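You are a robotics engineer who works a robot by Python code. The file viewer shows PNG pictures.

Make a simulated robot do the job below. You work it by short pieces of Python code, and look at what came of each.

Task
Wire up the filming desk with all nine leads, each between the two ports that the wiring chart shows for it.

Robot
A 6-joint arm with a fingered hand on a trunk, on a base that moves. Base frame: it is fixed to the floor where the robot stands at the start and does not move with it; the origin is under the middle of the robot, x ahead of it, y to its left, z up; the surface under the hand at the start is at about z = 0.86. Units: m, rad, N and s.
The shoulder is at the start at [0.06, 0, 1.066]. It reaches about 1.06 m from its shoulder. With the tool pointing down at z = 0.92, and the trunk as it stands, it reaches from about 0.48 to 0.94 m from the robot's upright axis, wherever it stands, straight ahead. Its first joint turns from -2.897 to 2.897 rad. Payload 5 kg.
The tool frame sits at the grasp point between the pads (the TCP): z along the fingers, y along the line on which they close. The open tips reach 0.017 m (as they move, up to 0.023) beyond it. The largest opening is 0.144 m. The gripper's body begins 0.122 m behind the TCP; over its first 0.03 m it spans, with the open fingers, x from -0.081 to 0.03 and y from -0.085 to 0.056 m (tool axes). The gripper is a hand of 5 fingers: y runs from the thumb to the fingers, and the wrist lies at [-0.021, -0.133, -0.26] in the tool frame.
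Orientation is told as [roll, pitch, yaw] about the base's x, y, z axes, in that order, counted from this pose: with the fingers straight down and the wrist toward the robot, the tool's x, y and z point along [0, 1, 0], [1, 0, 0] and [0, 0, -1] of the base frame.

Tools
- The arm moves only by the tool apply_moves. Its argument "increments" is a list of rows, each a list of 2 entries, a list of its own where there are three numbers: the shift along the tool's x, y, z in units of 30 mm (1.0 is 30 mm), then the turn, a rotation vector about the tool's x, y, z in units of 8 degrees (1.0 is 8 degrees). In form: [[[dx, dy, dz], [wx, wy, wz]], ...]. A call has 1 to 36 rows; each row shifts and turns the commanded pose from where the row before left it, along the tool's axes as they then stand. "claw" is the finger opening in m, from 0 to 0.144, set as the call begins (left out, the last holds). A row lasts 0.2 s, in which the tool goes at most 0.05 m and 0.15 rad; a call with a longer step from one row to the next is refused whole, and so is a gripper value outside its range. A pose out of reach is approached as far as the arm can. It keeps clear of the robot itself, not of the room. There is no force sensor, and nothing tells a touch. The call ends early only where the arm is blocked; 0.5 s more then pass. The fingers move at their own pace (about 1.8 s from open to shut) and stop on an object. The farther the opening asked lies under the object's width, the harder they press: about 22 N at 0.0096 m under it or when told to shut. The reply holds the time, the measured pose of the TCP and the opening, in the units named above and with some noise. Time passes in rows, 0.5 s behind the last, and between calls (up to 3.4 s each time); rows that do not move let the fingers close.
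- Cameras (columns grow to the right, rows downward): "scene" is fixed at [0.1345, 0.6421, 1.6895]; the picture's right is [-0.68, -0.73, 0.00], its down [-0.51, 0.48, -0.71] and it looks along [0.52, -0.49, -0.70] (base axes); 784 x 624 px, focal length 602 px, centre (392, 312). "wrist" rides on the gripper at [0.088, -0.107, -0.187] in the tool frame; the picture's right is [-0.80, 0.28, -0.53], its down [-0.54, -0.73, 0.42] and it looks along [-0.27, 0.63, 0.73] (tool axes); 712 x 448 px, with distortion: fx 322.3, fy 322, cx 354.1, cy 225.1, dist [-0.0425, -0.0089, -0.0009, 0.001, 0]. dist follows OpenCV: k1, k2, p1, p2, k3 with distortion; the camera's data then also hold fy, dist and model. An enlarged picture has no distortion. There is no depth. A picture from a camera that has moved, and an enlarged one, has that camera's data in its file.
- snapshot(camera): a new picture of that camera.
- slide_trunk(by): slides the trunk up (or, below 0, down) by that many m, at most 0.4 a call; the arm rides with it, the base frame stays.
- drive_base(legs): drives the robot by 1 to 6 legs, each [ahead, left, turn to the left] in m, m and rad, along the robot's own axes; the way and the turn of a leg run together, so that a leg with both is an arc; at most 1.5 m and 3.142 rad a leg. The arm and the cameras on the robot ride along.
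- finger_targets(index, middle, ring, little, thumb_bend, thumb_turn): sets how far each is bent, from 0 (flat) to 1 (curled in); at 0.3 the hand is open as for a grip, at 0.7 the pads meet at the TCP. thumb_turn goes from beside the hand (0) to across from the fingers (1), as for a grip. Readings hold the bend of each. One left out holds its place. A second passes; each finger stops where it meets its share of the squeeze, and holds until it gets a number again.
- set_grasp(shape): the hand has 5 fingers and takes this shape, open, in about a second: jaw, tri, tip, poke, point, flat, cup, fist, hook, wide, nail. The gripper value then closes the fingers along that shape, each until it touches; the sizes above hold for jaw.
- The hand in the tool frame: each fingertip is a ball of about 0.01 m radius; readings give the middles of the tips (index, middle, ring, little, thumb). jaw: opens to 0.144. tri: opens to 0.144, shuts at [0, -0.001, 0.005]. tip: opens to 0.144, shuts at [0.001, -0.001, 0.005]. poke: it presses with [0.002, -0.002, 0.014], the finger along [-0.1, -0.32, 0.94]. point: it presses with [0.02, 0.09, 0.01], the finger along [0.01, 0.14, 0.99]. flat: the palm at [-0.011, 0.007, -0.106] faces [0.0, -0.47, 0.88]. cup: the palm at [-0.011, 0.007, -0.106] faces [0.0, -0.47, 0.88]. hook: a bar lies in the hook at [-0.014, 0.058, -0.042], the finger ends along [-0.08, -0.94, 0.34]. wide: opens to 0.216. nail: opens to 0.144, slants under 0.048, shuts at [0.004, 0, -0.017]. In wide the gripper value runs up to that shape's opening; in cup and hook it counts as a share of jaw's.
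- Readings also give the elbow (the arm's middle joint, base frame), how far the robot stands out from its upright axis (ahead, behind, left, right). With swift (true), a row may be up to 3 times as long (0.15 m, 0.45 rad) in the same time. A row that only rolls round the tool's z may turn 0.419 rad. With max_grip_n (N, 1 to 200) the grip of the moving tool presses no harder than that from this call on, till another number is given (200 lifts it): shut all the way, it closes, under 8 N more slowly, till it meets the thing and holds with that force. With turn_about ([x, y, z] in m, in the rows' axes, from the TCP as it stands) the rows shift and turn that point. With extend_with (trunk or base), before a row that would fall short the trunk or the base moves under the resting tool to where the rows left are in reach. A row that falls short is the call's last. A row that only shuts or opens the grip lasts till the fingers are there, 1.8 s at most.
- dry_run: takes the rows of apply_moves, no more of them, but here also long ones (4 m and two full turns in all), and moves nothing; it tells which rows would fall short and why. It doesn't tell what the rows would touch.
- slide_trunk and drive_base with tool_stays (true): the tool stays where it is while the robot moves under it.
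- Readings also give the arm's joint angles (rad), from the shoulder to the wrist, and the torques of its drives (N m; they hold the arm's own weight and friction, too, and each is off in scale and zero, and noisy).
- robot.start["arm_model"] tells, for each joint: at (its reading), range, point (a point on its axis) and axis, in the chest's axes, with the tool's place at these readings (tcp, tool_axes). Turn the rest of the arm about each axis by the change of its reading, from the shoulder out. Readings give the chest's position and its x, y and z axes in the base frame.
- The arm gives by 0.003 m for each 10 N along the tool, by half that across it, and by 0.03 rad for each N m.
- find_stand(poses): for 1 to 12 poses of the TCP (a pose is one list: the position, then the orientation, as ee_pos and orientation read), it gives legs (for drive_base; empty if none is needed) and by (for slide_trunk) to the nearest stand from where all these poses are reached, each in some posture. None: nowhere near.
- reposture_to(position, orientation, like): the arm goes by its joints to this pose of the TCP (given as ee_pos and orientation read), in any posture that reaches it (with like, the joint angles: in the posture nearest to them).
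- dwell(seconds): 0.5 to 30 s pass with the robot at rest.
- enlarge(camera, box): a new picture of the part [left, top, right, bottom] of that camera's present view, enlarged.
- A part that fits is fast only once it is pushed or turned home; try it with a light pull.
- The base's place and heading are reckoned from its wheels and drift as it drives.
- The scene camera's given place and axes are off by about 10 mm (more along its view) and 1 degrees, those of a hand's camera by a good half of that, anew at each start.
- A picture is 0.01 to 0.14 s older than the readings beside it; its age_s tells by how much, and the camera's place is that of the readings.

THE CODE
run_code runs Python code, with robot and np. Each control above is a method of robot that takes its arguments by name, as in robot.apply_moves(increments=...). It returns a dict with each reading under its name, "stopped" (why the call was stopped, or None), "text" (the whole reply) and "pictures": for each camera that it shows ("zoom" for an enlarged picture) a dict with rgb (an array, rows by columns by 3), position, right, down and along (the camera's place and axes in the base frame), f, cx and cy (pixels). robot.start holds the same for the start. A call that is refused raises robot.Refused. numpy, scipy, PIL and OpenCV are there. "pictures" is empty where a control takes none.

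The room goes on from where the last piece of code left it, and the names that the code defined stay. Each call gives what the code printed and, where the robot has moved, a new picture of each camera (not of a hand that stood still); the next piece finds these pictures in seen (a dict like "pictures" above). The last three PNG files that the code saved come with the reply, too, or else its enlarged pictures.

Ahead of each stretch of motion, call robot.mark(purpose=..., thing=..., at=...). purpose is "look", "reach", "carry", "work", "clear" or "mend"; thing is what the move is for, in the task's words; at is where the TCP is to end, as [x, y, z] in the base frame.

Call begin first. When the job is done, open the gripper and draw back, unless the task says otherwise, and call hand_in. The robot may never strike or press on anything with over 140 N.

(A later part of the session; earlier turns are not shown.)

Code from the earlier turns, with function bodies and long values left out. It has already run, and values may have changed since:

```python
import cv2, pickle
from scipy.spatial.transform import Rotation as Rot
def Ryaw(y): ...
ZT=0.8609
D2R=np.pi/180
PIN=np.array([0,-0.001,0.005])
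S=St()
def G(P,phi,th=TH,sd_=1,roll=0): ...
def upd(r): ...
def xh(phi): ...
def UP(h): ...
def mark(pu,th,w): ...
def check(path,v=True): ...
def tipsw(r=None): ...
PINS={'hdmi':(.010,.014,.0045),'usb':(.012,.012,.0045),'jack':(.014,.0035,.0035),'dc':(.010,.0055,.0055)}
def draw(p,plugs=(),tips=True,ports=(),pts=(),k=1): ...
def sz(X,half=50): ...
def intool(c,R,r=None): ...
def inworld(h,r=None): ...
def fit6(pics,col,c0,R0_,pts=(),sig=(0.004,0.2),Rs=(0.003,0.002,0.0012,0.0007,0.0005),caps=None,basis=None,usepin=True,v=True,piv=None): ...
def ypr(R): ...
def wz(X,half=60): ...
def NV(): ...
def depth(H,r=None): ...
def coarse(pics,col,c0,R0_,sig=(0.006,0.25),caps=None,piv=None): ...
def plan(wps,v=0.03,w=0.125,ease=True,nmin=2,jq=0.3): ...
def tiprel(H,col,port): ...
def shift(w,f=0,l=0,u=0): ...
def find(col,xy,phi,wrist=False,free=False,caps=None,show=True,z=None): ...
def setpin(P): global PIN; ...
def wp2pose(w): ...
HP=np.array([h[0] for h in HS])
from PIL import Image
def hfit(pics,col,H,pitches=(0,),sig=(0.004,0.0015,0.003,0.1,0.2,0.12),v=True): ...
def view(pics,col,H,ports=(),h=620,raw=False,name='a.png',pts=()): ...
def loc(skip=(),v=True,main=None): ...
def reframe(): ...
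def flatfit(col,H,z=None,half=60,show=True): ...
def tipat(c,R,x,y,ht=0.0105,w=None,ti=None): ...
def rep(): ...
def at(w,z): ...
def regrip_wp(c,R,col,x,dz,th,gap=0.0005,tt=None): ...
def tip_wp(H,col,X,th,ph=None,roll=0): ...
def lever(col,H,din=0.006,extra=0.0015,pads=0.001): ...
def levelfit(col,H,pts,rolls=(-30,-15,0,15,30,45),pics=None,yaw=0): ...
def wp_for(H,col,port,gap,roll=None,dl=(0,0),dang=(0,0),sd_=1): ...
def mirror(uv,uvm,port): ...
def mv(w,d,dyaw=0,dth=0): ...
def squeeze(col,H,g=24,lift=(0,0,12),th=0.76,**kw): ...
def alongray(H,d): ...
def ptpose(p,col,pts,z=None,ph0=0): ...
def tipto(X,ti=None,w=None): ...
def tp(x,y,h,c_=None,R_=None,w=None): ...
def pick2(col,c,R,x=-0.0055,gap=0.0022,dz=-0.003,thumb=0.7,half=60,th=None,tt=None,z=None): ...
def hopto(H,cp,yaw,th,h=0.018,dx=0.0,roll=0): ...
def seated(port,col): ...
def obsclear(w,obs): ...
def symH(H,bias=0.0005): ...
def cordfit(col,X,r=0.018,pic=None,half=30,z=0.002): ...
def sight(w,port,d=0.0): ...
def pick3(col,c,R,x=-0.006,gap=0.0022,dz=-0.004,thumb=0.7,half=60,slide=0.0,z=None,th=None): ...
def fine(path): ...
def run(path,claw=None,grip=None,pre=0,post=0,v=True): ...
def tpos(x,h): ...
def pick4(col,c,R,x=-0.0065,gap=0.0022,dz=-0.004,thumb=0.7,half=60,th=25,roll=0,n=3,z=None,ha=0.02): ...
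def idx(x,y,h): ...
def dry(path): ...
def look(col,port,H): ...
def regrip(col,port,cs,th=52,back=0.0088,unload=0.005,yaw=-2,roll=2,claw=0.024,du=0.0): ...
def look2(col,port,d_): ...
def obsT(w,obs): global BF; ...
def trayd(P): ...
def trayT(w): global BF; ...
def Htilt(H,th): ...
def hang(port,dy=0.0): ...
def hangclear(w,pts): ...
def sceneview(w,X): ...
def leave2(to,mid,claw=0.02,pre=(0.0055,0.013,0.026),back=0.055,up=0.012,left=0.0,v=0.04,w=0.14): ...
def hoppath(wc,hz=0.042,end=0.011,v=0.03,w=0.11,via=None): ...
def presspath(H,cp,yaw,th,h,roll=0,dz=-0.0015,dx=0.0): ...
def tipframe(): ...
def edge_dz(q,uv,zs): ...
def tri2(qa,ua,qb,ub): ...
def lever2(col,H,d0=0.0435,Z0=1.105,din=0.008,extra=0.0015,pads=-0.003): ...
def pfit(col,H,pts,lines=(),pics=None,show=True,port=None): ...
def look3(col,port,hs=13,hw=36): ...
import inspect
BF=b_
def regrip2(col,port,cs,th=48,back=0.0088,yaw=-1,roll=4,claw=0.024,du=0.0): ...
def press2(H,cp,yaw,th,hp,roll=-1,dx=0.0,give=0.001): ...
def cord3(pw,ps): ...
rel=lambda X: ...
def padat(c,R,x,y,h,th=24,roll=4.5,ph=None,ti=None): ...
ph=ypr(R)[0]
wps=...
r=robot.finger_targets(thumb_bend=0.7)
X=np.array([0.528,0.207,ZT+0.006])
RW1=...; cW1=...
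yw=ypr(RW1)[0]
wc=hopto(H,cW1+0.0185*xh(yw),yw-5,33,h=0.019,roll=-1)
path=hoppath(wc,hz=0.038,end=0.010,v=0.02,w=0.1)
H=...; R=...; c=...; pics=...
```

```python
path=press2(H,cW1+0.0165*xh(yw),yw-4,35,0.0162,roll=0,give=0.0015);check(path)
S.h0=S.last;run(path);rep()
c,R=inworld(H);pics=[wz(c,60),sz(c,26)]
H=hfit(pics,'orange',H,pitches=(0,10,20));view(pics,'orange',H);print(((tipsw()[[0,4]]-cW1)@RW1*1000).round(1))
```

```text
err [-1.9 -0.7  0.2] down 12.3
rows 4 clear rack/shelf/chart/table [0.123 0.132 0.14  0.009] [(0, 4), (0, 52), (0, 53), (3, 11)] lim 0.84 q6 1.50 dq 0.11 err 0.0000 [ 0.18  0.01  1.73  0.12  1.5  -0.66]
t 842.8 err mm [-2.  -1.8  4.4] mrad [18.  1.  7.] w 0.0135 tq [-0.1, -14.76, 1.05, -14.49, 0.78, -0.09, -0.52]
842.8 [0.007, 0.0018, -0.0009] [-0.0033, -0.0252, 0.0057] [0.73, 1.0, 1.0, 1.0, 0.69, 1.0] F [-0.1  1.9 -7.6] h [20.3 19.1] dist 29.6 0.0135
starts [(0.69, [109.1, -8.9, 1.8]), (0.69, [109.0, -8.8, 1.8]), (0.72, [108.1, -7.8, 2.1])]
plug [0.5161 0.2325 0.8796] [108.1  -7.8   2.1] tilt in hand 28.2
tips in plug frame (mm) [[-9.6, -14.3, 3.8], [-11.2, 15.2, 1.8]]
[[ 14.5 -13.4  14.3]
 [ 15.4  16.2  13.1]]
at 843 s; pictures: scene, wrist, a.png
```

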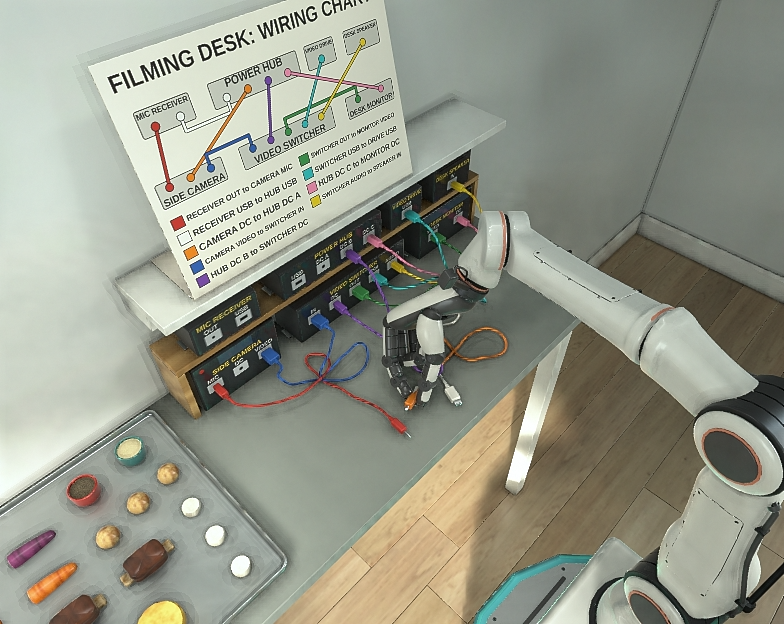

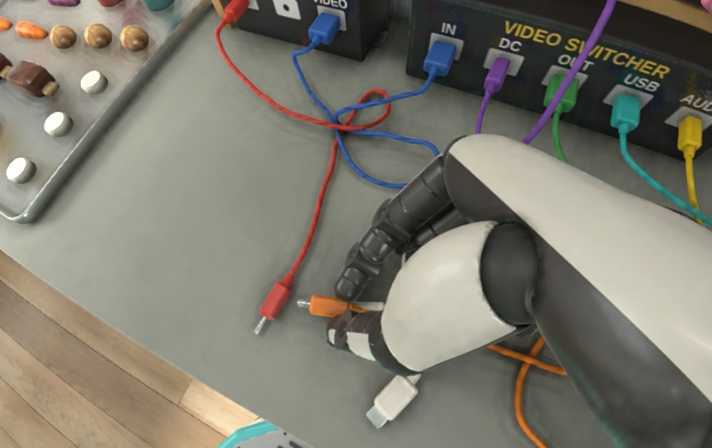

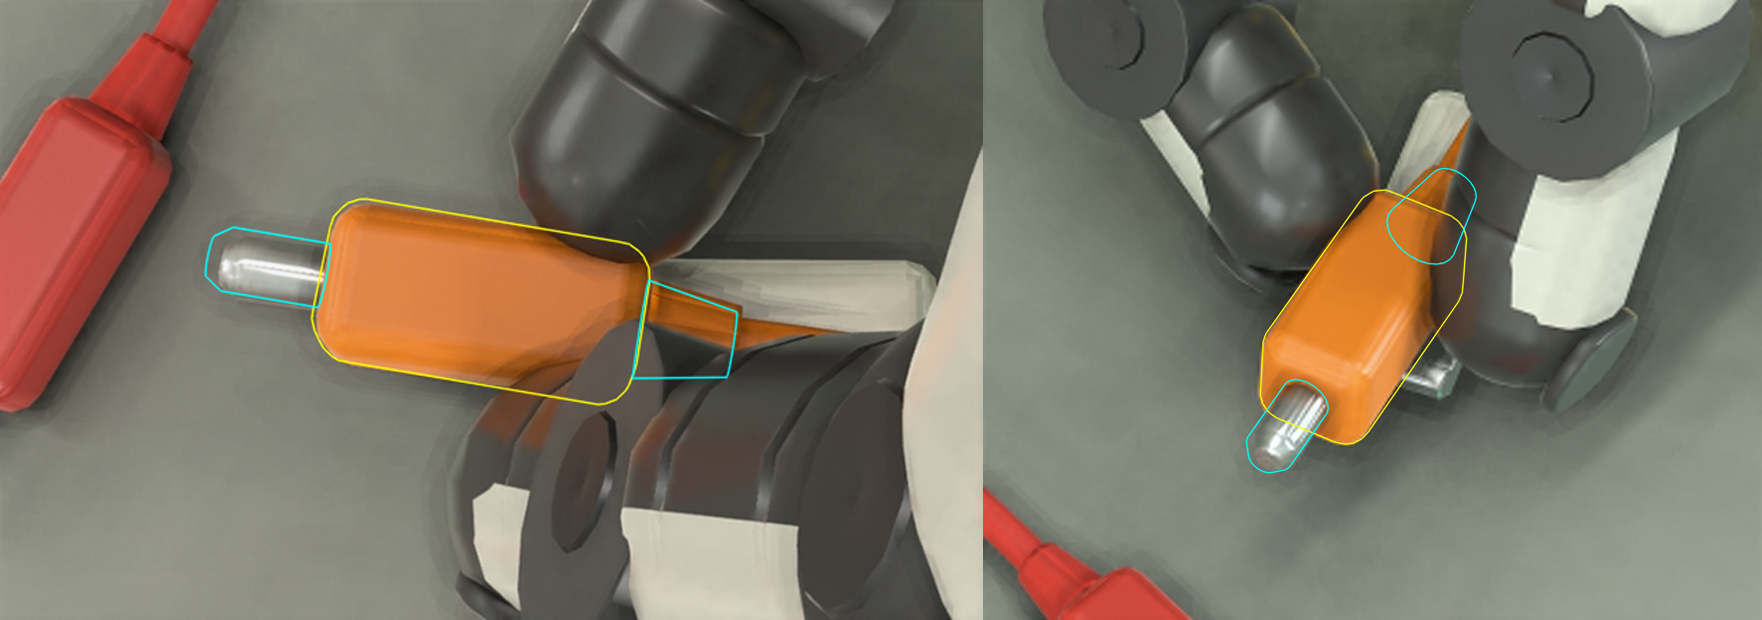

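```python
w0=S.w.copy();d=-0.013*xh(yw)-0.0013*xh(yw+90)
a=mv(w0,[0,0,8]);a[:3]+=0.15*d;b_=mv(w0,[0,0,9]);b_[:3]+=0.85*d;c_=mv(w0,[0,0,3]);c_[:3]+=d;e_=mv(w0,[0,0,-1.5]);e_[:3]+=d;f_=mv(w0,[0,0,-3.2]);f_[:3]+=d
for q_ in(b_,c_,e_,f_): q_[4]=36.5
path=[a,b_,c_,e_,f_];check(path);run(path);rep()
c,R=inworld(H);pics=[wz(c,60),sz(c,26)]
H=hfit(pics,'orange',H,pitches=(0,8));view(pics,'orange',H);print(((tipsw()[[0,4]]-cW1)@RW1*1000).round(1))
```

```text
rows 5 clear rack/shelf/chart/table [0.121 0.133 0.139 0.003] [(2, 4), (4, 52), (2, 52), (4, 11)] lim 0.86 q6 1.52 dq 0.03 err 0.0000 [ 0.22  0.05  1.71  0.13  1.52 -0.7 ]
t 844.1 err mm [-0.3 -0.9  6. ] mrad [19. -7.  6.] w 0.0132 tq [-0.73, -13.89, 0.83, -14.06, 0.43, -0.65, -0.57]
844.1 [0.007, 0.0018, -0.0009] [-0.0019, -0.0243, 0.006] [0.73, 1.0, 1.0, 1.0, 0.69, 1.0] F [  1.2   2.1 -10. ] h [18.6 17.4] dist 28.4 0.0132
starts [(0.67, [105.0, -9.2, 2.6]), (0.67, [104.9, -9.2, 2.5])]
plug [0.524  0.2222 0.879 ] [105.   -9.2   2.6] tilt in hand 28.2
tips in plug frame (mm) [[-9.3, -14.8, 3.0], [-11.2, 13.5, 0.8]]
[[  1.7 -16.6  12.6]
 [  3.7  11.7  11.4]]
at 844 s; pictures: scene, wrist, a.png
```

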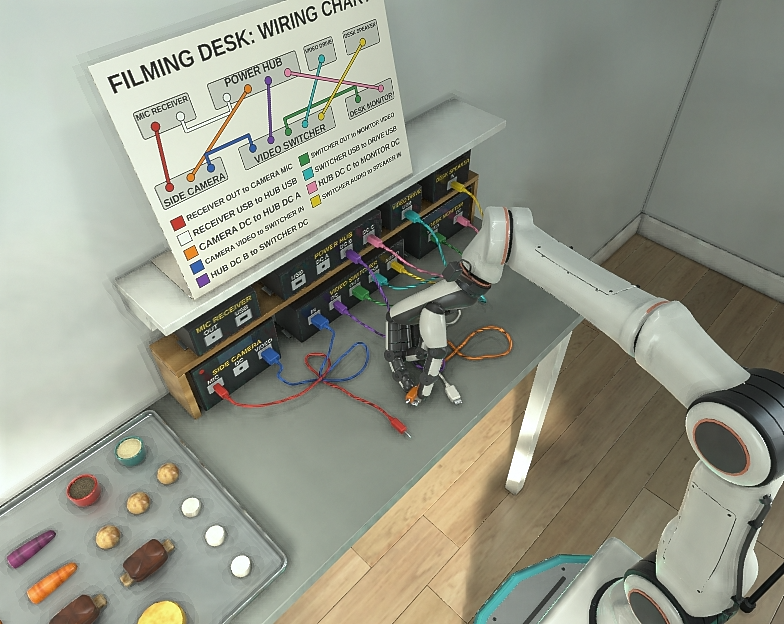

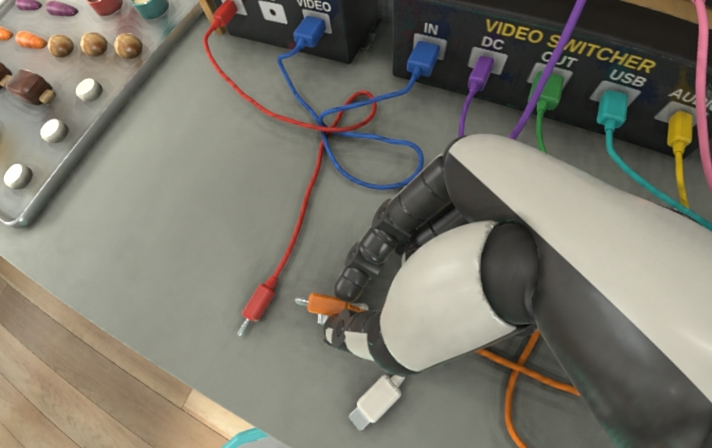

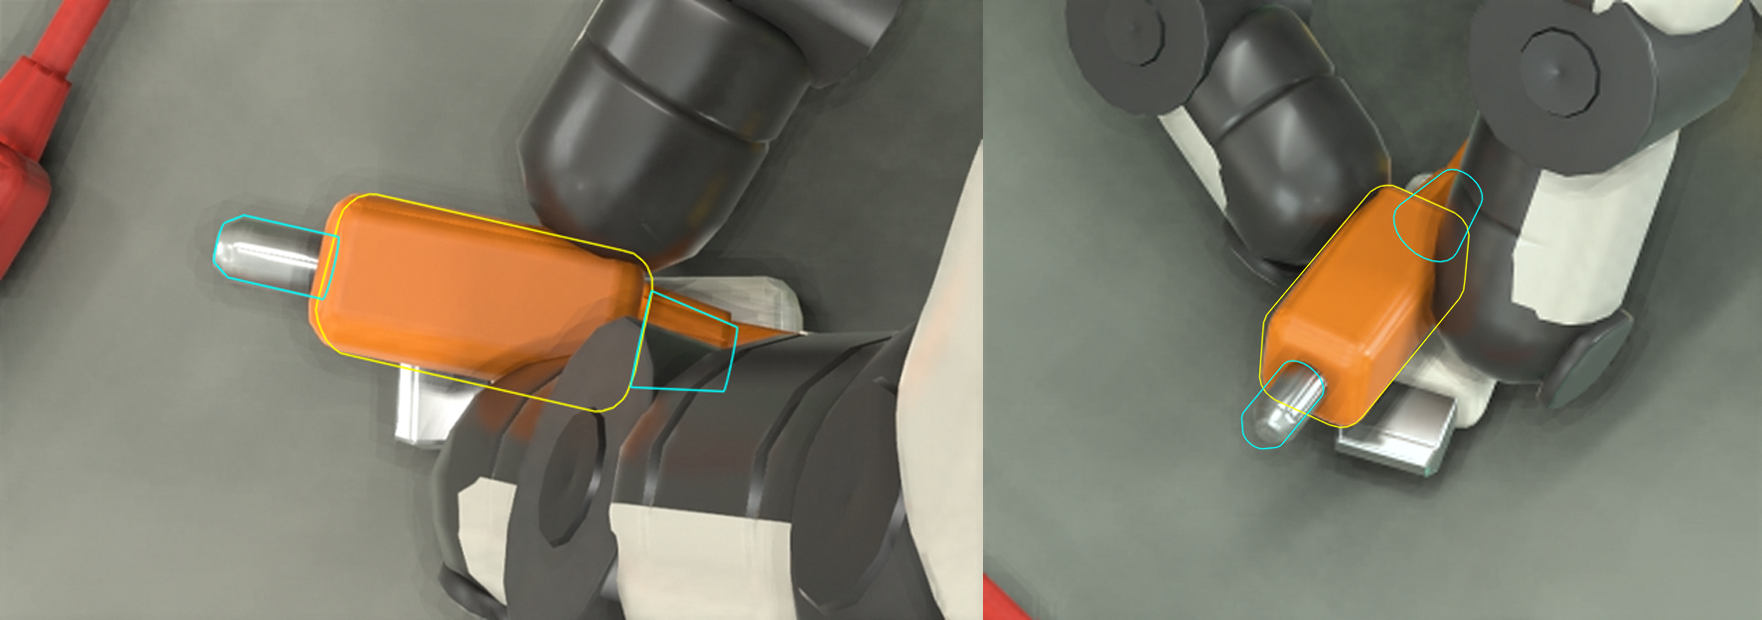

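```python
c,R=inworld(H);X=(c+cW1)/2;a=wz(X,48);b=sz(X,19)
ims=[draw(p,[('orange',c,R),('white',cW1,RW1)],tips=True) for p in(a,b)]
Image.fromarray(np.hstack([cv2.resize(i,(int(round(i.shape[1]*700/i.shape[0])),700),interpolation=cv2.INTER_CUBIC) for i in ims])).save('a.png')
```

```text
at 844 s; pictures: a.png
```

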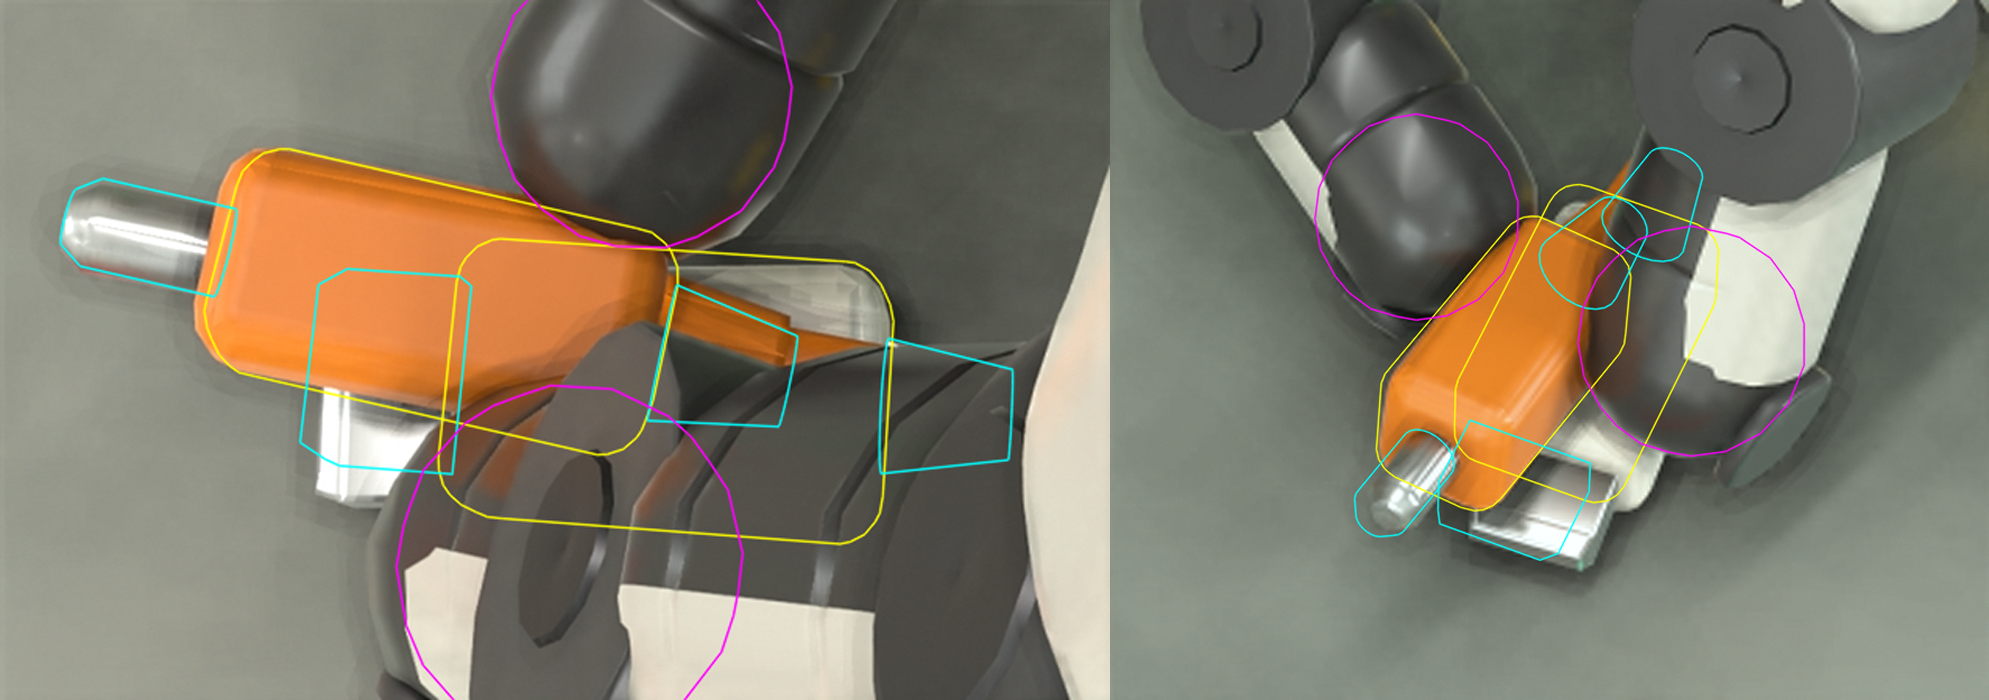

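```python
cW1=cW1+0.002*xh(yw+90)
w0=S.w.copy();d=0.0042*xh(yw+90)-0.004*xh(yw)
a=mv(w0,[0,0,7]);b_=mv(w0,[0,0,11]);b_[:3]+=0.7*d;c_=mv(w0,[0,0,8]);c_[:3]+=d;e_=mv(w0,[0,0,2]);e_[:3]+=d;f_=mv(w0,[0,0,-0.8]);f_[:3]+=d
for q_,k in((b_,0.5),(c_,1),(e_,1),(f_,1)): q_[3]+=5*k
path=[a,b_,c_,e_,f_];check(path);run(path);rep()
c,R=inworld(H);pics=[wz(c,55),sz(c,21)]
H=hfit(pics,'orange',H,pitches=(0,8));c,R=inworld(H);print(((tipsw()[[0,4]]-cW1)@RW1*1000).round(1))
ims=[draw(p,[('orange',c,R),('white',cW1,RW1)],tips=True) for p in pics]
Image.fromarray(np.hstack([cv2.resize(i,(int(round(i.shape[1]*700/i.shape[0])),700),interpolation=cv2.INTER_CUBIC) for i in ims])).save('a.png')
```

```text
rows 5 clear rack/shelf/chart/table [0.12  0.121 0.127 0.003] [(2, 4), (4, 52), (2, 52), (4, 11)] lim 0.88 q6 1.54 dq 0.05 err 0.0000 [ 0.22  0.08  1.66  0.11  1.59 -0.81]
t 845.4 err mm [-0.2 -1.4  4.6] mrad [16. -6.  7.] w 0.0121 tq [-0.18, -15.53, 0.76, -14.66, 0.62, 0.12, -0.63]
845.4 [0.0057, 0.002, -0.0009] [-0.0008, -0.0239, 0.006] [0.73, 1.0, 1.0, 1.0, 0.69, 1.0] F [-2.2  1.3 -6.4] h [15.6 15.7] dist 27.6 0.0121
starts [(0.84, [113.5, -4.6, 2.1]), (0.84, [113.4, -3.8, 2.1])]
plug [0.5214 0.2175 0.878 ] [113.4  -3.8   2.1] tilt in hand 33.4
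tips in plug frame (mm) [[-12.7, -13.2, 0.2], [-10.8, 14.3, -1.0]]
[[ -2.6 -14.3   9.6]
 [ -1.1  13.3   9.7]]
at 845 s; pictures: scene, wrist, a.png
```

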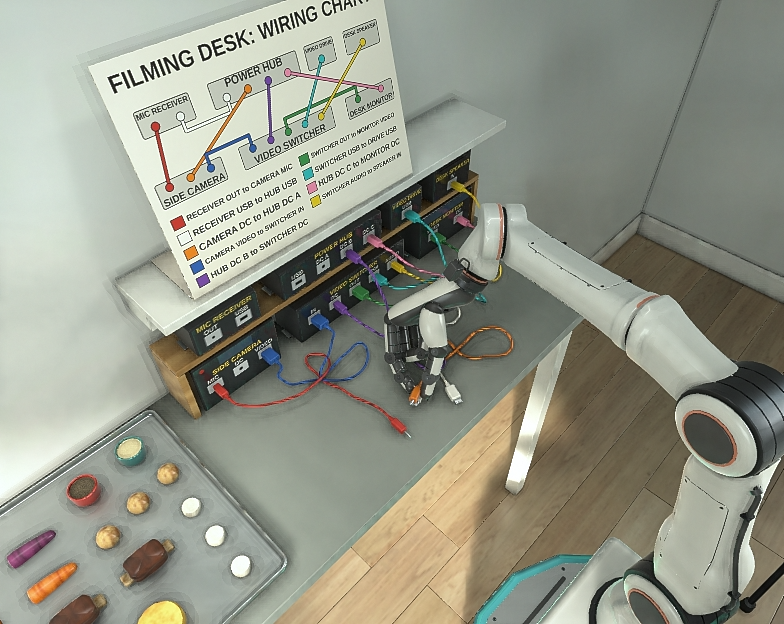

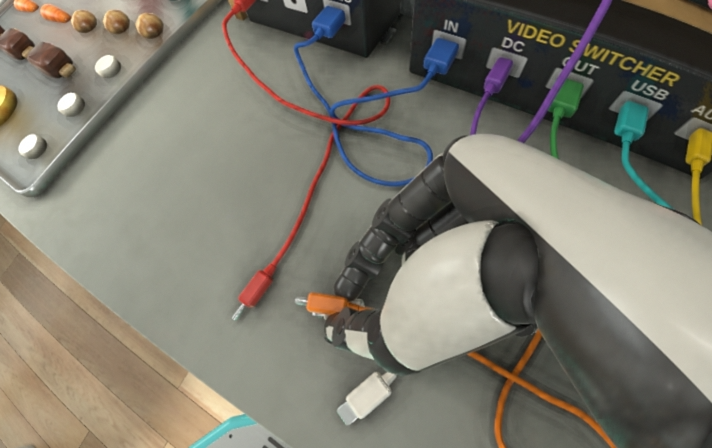

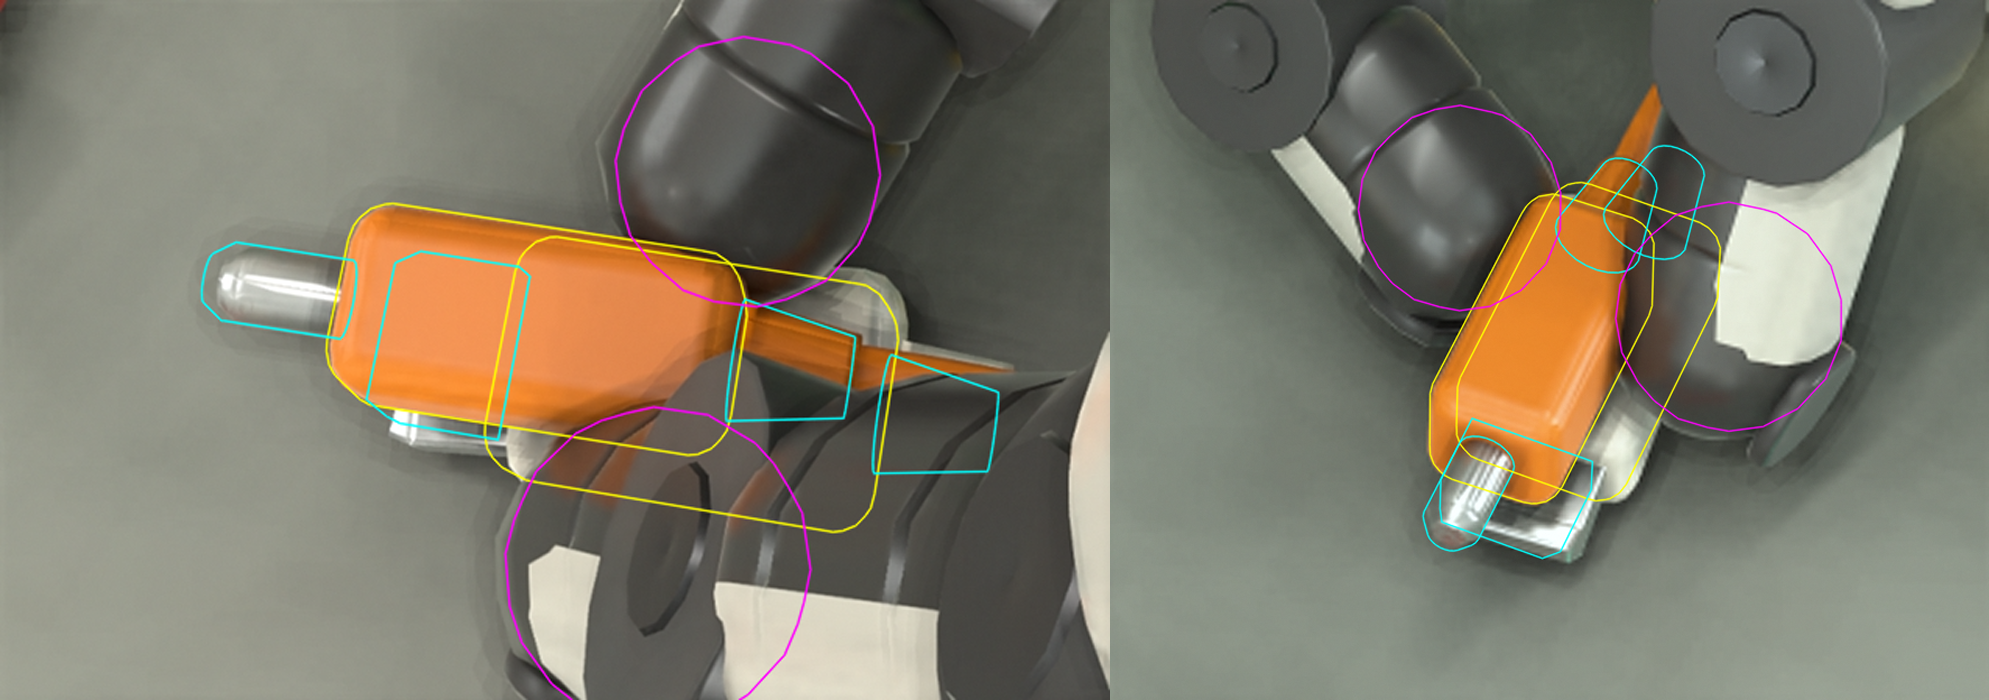

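```python
cS,RS=inworld(H);ph=ypr(RS)[0];cS=cS.copy();cS[2]=ZT+0.0183;RS=Ryaw(ph*D2R)
b_,pn_,hp_,w_=BF.copy(),PIN.copy(),HP.copy(),S.w.copy()
tipframe();print(S.w)
cW0,RW0=find('white',(0.508,0.15),176,show=False)
for th,dph,roll in((46,0,2),(50,0,2),(50,-4,4),(53,-2,4)):
    w=G(cS+RS@np.array([-0.0075,0,0.0003]),ph+dph,th,1,roll);print(th,dph,roll,obsclear(w,[('white',cW0,RW0)]));check([S.w+(w-S.w)*f for f in(0.5,0.75,1)])
BF=b_;setpin(pn_);HP[:]=hp_;S.w=w_
```

```text
[  0.5335   0.2107   0.8667 109.504   34.0087   1.      22.2952]
white [0.4845 0.1462 0.8673] [159.7   9.8  -1.5] d 0.270
46 0 2 [('white', 0.0025, 14)]
rows 3 clear rack/shelf/chart/table [0.131 0.155 0.162 0.009] [(0, 16), (0, 52), (0, 52), (0, 13)] lim 0.67 q6 1.55 dq 0.22 err 0.0000 [ 0.4   0.02  1.89  0.54  1.59 -1.23]
50 0 2 [('white', -0.0003, 14)]
rows 3 clear rack/shelf/chart/table [0.131 0.154 0.162 0.004] [(0, 16), (0, 52), (0, 52), (2, 13)] lim 0.67 q6 1.57 dq 0.24 err 0.0000 [ 0.42  0.05  1.89  0.56  1.64 -1.25]
50 -4 4 [('white', -0.0055, 14)]
rows 3 clear rack/shelf/chart/table [0.133 0.158 0.166 0.003] [(0, 16), (0, 52), (0, 52), (2, 13)] lim 0.64 q6 1.54 dq 0.23 err 0.0000 [ 0.42  0.01  1.92  0.57  1.58 -1.16]
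53 -2 4 [('white', -0.0041, 14)]
rows 3 clear rack/shelf/chart/table [ 0.132  0.154  0.163 -0.002] [(0, 16), (0, 52), (0, 52), (2, 13)] lim 0.66 q6 1.57 dq 0.24 err 0.0000 [ 0.43  0.05  1.9   0.56  1.64 -1.2 ]
at 845 s; pictures: 2621_zoom.png
```

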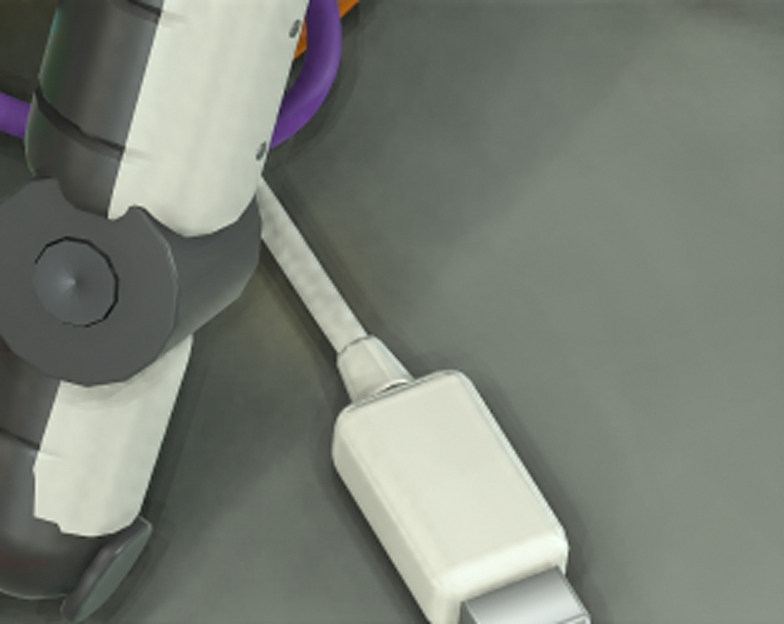

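```python
mark('reach',S.thing,S.w)
tipframe();wr=G(cS+RS@np.array([-0.0075,0,0.0005]),ph-1,47,1,1.5);wr[:3]-=np.array([-0.001,-0.001,0.001])
path=[mv(S.w,[0,0,1.5]),mv(S.w,[0,0,2])]+[mv(S.w+(wr-S.w)*f,[0,0,dz_]) for f,dz_ in((0.25,2.5),(0.55,2.5),(0.82,1.5),(1,0))];check(path)
run(path,claw=0.024,grip=10);rep()
H=intool(cS,RS);pics=[wz(cS,60),sz(cS,26)]
H=hfit(pics,'orange',H,pitches=(0,-6),sig=(0.004,0.004,0.0015,0.1,0.1,0.2));view(pics,'orange',H)
```

```text
rows 6 clear rack/shelf/chart/table [0.12  0.121 0.127 0.003] [(0, 4), (0, 52), (1, 52), (0, 2)] lim 0.66 q6 1.55 dq 0.14 err 0.0000 [ 0.41  0.01  1.91  0.56  1.58 -1.23]
t 847.8 err mm [-0.2  0.1  1. ] mrad [10. -6.  2.] w 0.0238 tq [-0.66, -17.15, 0.87, -16.35, 2.93, 1.65, -0.3]
847.8 [0.0, 0.0225, 0.006] [0.0004, -0.0231, 0.0038] [0.62, 0.93, 0.95, 0.96, 0.63, 1.0] F [0.7 5.7 1.8] h [16.9 18.7] dist 45.7 0.0238
starts [(0.59, [104.4, -8.2, 0.5]), (0.6, [104.6, -8.4, 0.7])]
plug [0.5271 0.2202 0.8818] [104.6  -8.4   0.7] tilt in hand 38.8
tips in plug frame (mm) [[-6.7, -19.7, -2.5], [-10.9, 25.7, -0.6]]
at 848 s; pictures: scene, wrist, a.png
```

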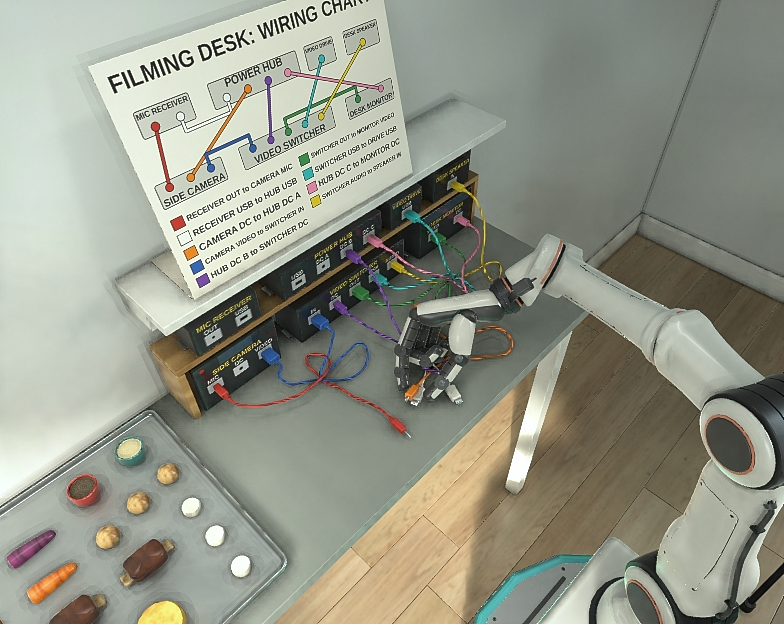

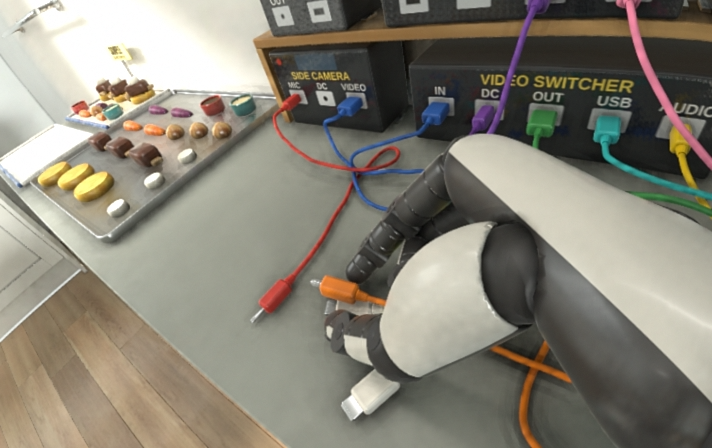

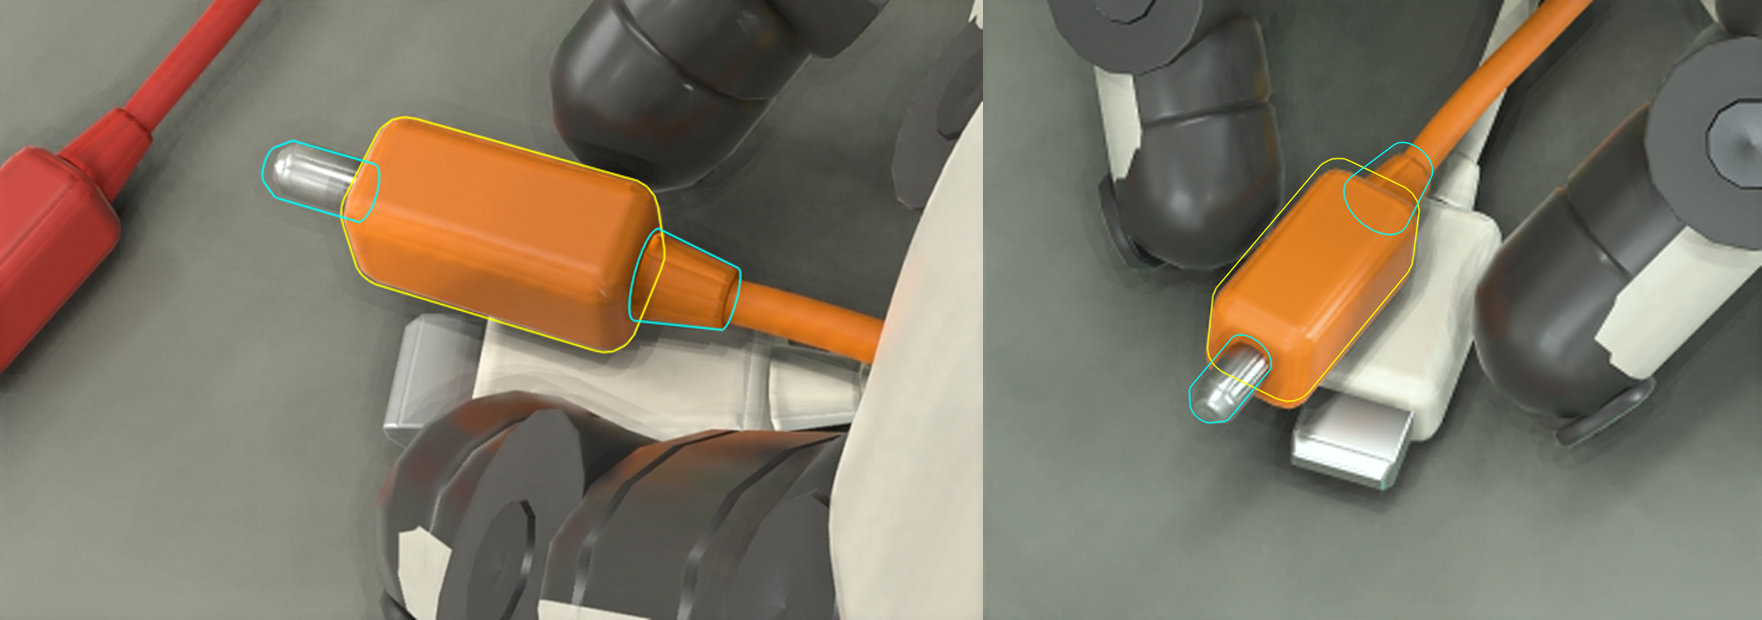

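```python
w=S.w.copy();w[3]-=4;w[4]+=2;w[:3]+=UP(0.0015)+0.0015*xh(15)
run([(S.w+w)/2,w]);r=run([w]*4,claw=0.0,grip=18);rep()
c,R=inworld(H);c=c+0.0015*xh(195);H=intool(c,Ryaw(108*D2R)@Rot.from_euler('y',-7*D2R).as_matrix())
mark('carry',S.thing,mv(S.w,[0,0,20]));run([mv(S.w,[0,0,7]),mv(S.w,[0,2,20])]);rep()
c,R=inworld(H);pics=[wz(c,60),sz(c,26)]
H=hfit(pics,'orange',H,pitches=(0,6,-6));view(pics,'orange',H)
```

```text
t 848.7 err mm [-2.  -0.3 -0.1] mrad [13. -6. 10.] w 0.0239 tq [0.38, -15.07, 0.65, -15.71, 2.31, 1.7, -0.22]
t 850.8 err mm [-2.2 -0.8 -0.4] mrad [14. -2.  9.] w 0.0043 tq [-0.47, -16.35, 0.6, -16.49, 2.73, 1.62, -0.36]
850.8 [0.0028, 0.0093, 0.0062] [0.0009, -0.0185, 0.0045] [0.68, 1.0, 1.0, 1.0, 0.67, 1.0] F [0.5 5.2 1.6] h [19.  18.9] dist 27.9 0.0043
t 852.0 err mm [-1.5  0.2  0.4] mrad [16. -1.  9.] w 0.0042 tq [0.51, -15.15, 0.6, -16.94, 3.12, 1.7, -0.38]
852.0 [0.0028, 0.0093, 0.0062] [0.0009, -0.0185, 0.0045] [0.68, 1.0, 1.0, 1.0, 0.67, 1.0] F [1.2 4.6 2.6] h [39.8 39.7] dist 27.9 0.0042
starts [(0.82, [113.3, -11.4, -3.8]), (0.82, [113.3, -11.4, -3.7]), (0.82, [113.3, -11.5, -3.8])]
plug [0.5195 0.221  0.9016] [113.3 -11.5  -3.8] tilt in hand 38.4
tips in plug frame (mm) [[-8.1, -13.3, 0.2], [-6.6, 14.5, 1.6]]
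at 852 s; pictures: scene, wrist, a.png
```

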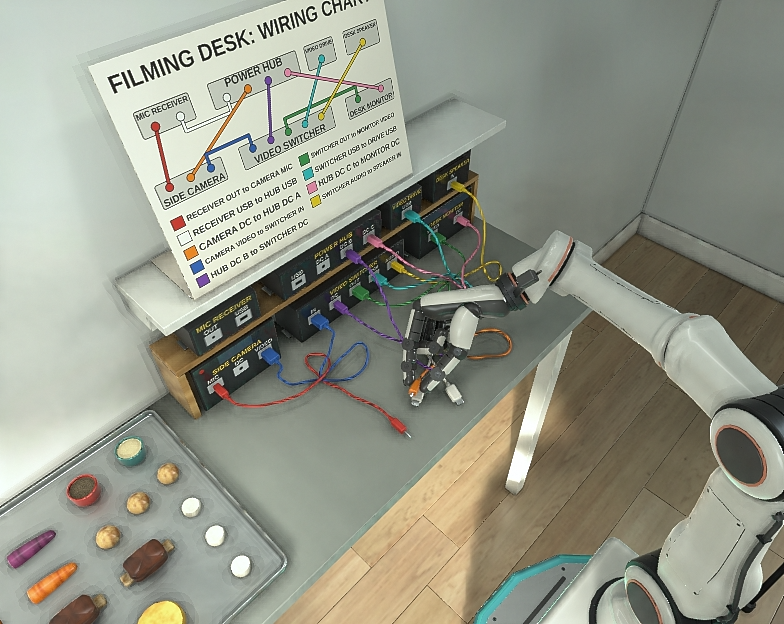

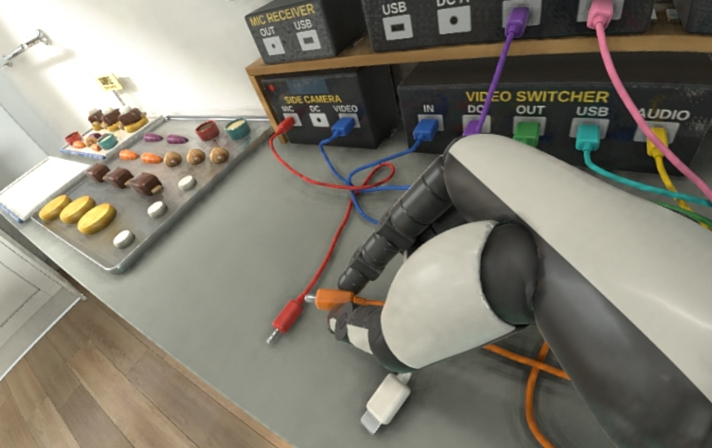

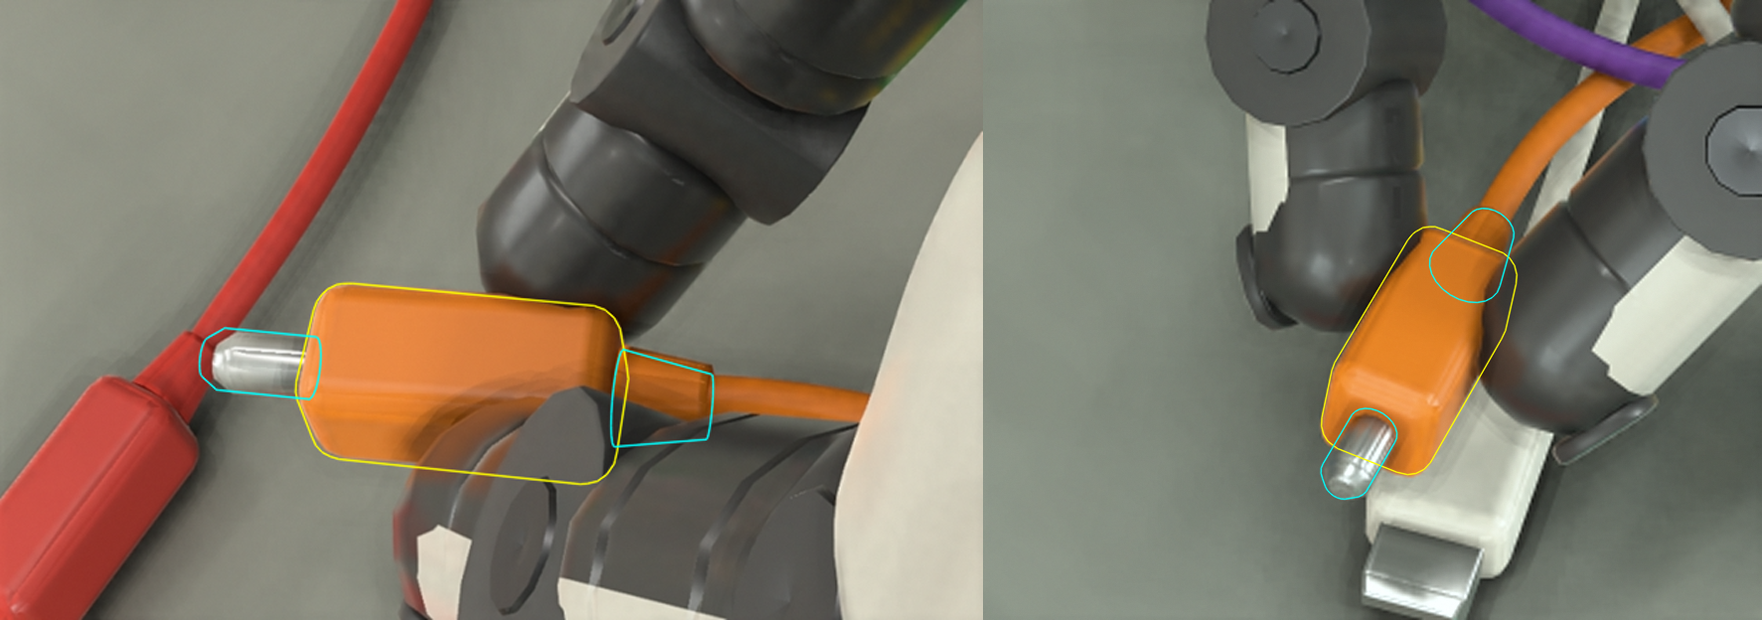

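```python
reframe();obs=[seated('cam_mic','red'),seated('cam_vid','blue')]
for hr in(-6,0,4,8):
    S.hroll=hr;w=wp_for(H,'orange','cam_dc',-0.010);print(hr,w.round(3),obsclear(w,obs),sight(w,'cam_dc'));check([w]);p,Rw=wp2pose(w);print((p+Rw@HP[18]).round(3))
print(S.last['chest position'])
```

```text
-6 [ 0.722  0.404  0.908 -0.729 38.547  1.    -6.   ] [('red', -0.0008, 5), ('blue', 0.0112, 2)] (0.014, array([-0.058,  0.131,  0.192]))
rows 1 clear rack/shelf/chart/table [0.008 0.027 0.078 0.046] [(0, 1), (0, 18), (0, 18), (0, 5)] lim 0.78 q6 2.09 dq 3.01 err 0.0000 [-0.71  0.62  0.99 -1.69  2.09  1.84]
[0.673 0.547 1.115]
0 [ 0.722  0.404  0.908 -0.712 38.217  1.     0.   ] [('red', 0.0031, 5), ('blue', 0.0087, 2)] (0.01, array([-0.058,  0.111,  0.205]))
rows 1 clear rack/shelf/chart/table [0.008 0.011 0.058 0.05 ] [(0, 1), (0, 18), (0, 18), (0, 2)] lim 0.85 q6 2.01 dq 3.07 err 0.0000 [-0.69  0.58  1.01 -1.56  2.01  1.9 ]
[0.673 0.524 1.129]
4 [ 0.722  0.404  0.908 -0.719 37.998  1.     4.   ] [('red', 0.0058, 5), ('blue', 0.0073, 2)] (0.008, array([-0.058,  0.096,  0.212]))
rows 1 clear rack/shelf/chart/table [0.008 0.01  0.045 0.048] [(0, 1), (0, 18), (0, 18), (0, 2)] lim 0.90 q6 1.96 dq 3.11 err 0.0000 [-0.67  0.55  1.03 -1.48  1.96  1.94]
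[0.674 0.509 1.137]
8 [ 0.722  0.404  0.908 -0.743 37.777  1.     8.   ] [('red', 0.0085, 5), ('blue', 0.0061, 2)] (0.007, array([-0.058,  0.081,  0.218]))
rows 1 clear rack/shelf/chart/table [0.008 0.015 0.033 0.046] [(0, 1), (0, 18), (0, 18), (0, 2)] lim 0.95 q6 1.91 dq 3.14 err 0.0000 [-0.65  0.52  1.05 -1.4   1.91  1.97]
[0.675 0.492 1.144]
[0.0018, 0.1478, 0.7953]
at 852 s; pictures: none, as the robot has not moved
```

```python
S.hroll=2;ws=wp_for(H,'orange','cam_dc',0.013)
wps=[G([0.525,0.26,0.93],96,46,1,1),G([0.565,0.335,0.95],62,42,1,2),G([0.635,0.392,0.945],20,40,1,2),shift(ws,-0.013,0,0.009),ws]
path=plan(wps,v=0.028,w=0.12);b=check(path);print(min(min(o[1] for o in obsclear(a,obs)) for a in path))
if b[0].min()>0.008 and b[4]<0.002 and dry(path):
    mark('carry',S.thing,ws);run(path);rep();loc(main='cam_dc')
    c,R=inworld(H);pics=[wz(c+0.008*NV(),55),sz(c+0.008*NV(),24)]
    H=hfit(pics,'orange',H,pitches=(0,-5,5),sig=(0.002,0.0015,0.002,0.1,0.1,0.08));view(pics,'orange',H,['cam_dc']);print(tiprel(H,'orange','cam_dc'))
```

```text
rows 21 clear rack/shelf/chart/table [0.031 0.029 0.063 0.035] [(20, 1), (20, 18), (20, 18), (0, 13)] lim 0.46 q6 0.66 dq 0.29 err 0.0000 [-0.7   0.5   1.12 -1.52  1.98  1.96]
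0.0088
dry: every row is in reach
t 856.7 err mm [-2.   0.8  3.6] mrad [15. -6.  5.] w 0.0043 tq [-0.61, -27.25, 0.71, -16.84, -2.98, -1.19, -0.21]
856.7 [0.0028, 0.0093, 0.0062] [-0.001, -0.0176, 0.0042] [0.69, 1.0, 1.0, 1.0, 0.67, 1.0] F [ 2.8 -4.7 10.8] h [50.  50.4] dist 27.2 0.0043
loc d [ 0.6 -0.5  0.7] [ 3.  2. -2.] +- [0.1 0.1 0.2] {'rec_out': 0.21, 'rec_usb': 0.08, 'cam_mic': 0.04, 'cam_dc': 0.02, 'cam_vid': 0.03, 'hub_usb': 0.01, 'hub_a': 0.05, 'sw_in': 0.15}
starts [(0.79, [3.3, 1.3, 0.2]), (0.77, [4.0, -0.2, -0.3]), (0.79, [2.7, 3.1, 0.7])]
plug [0.7046 0.4038 0.9122] [2.7 3.1 0.7] tilt in hand 41.7
tips in plug frame (mm) [[-7.6, -14.0, -0.5], [-7.8, 13.3, -0.3]]
(array([-14.9 ,   1.21,   3.5 ]), array([2.7, 3.1, 0.7]))
at 857 s; pictures: scene, wrist, a.png
```

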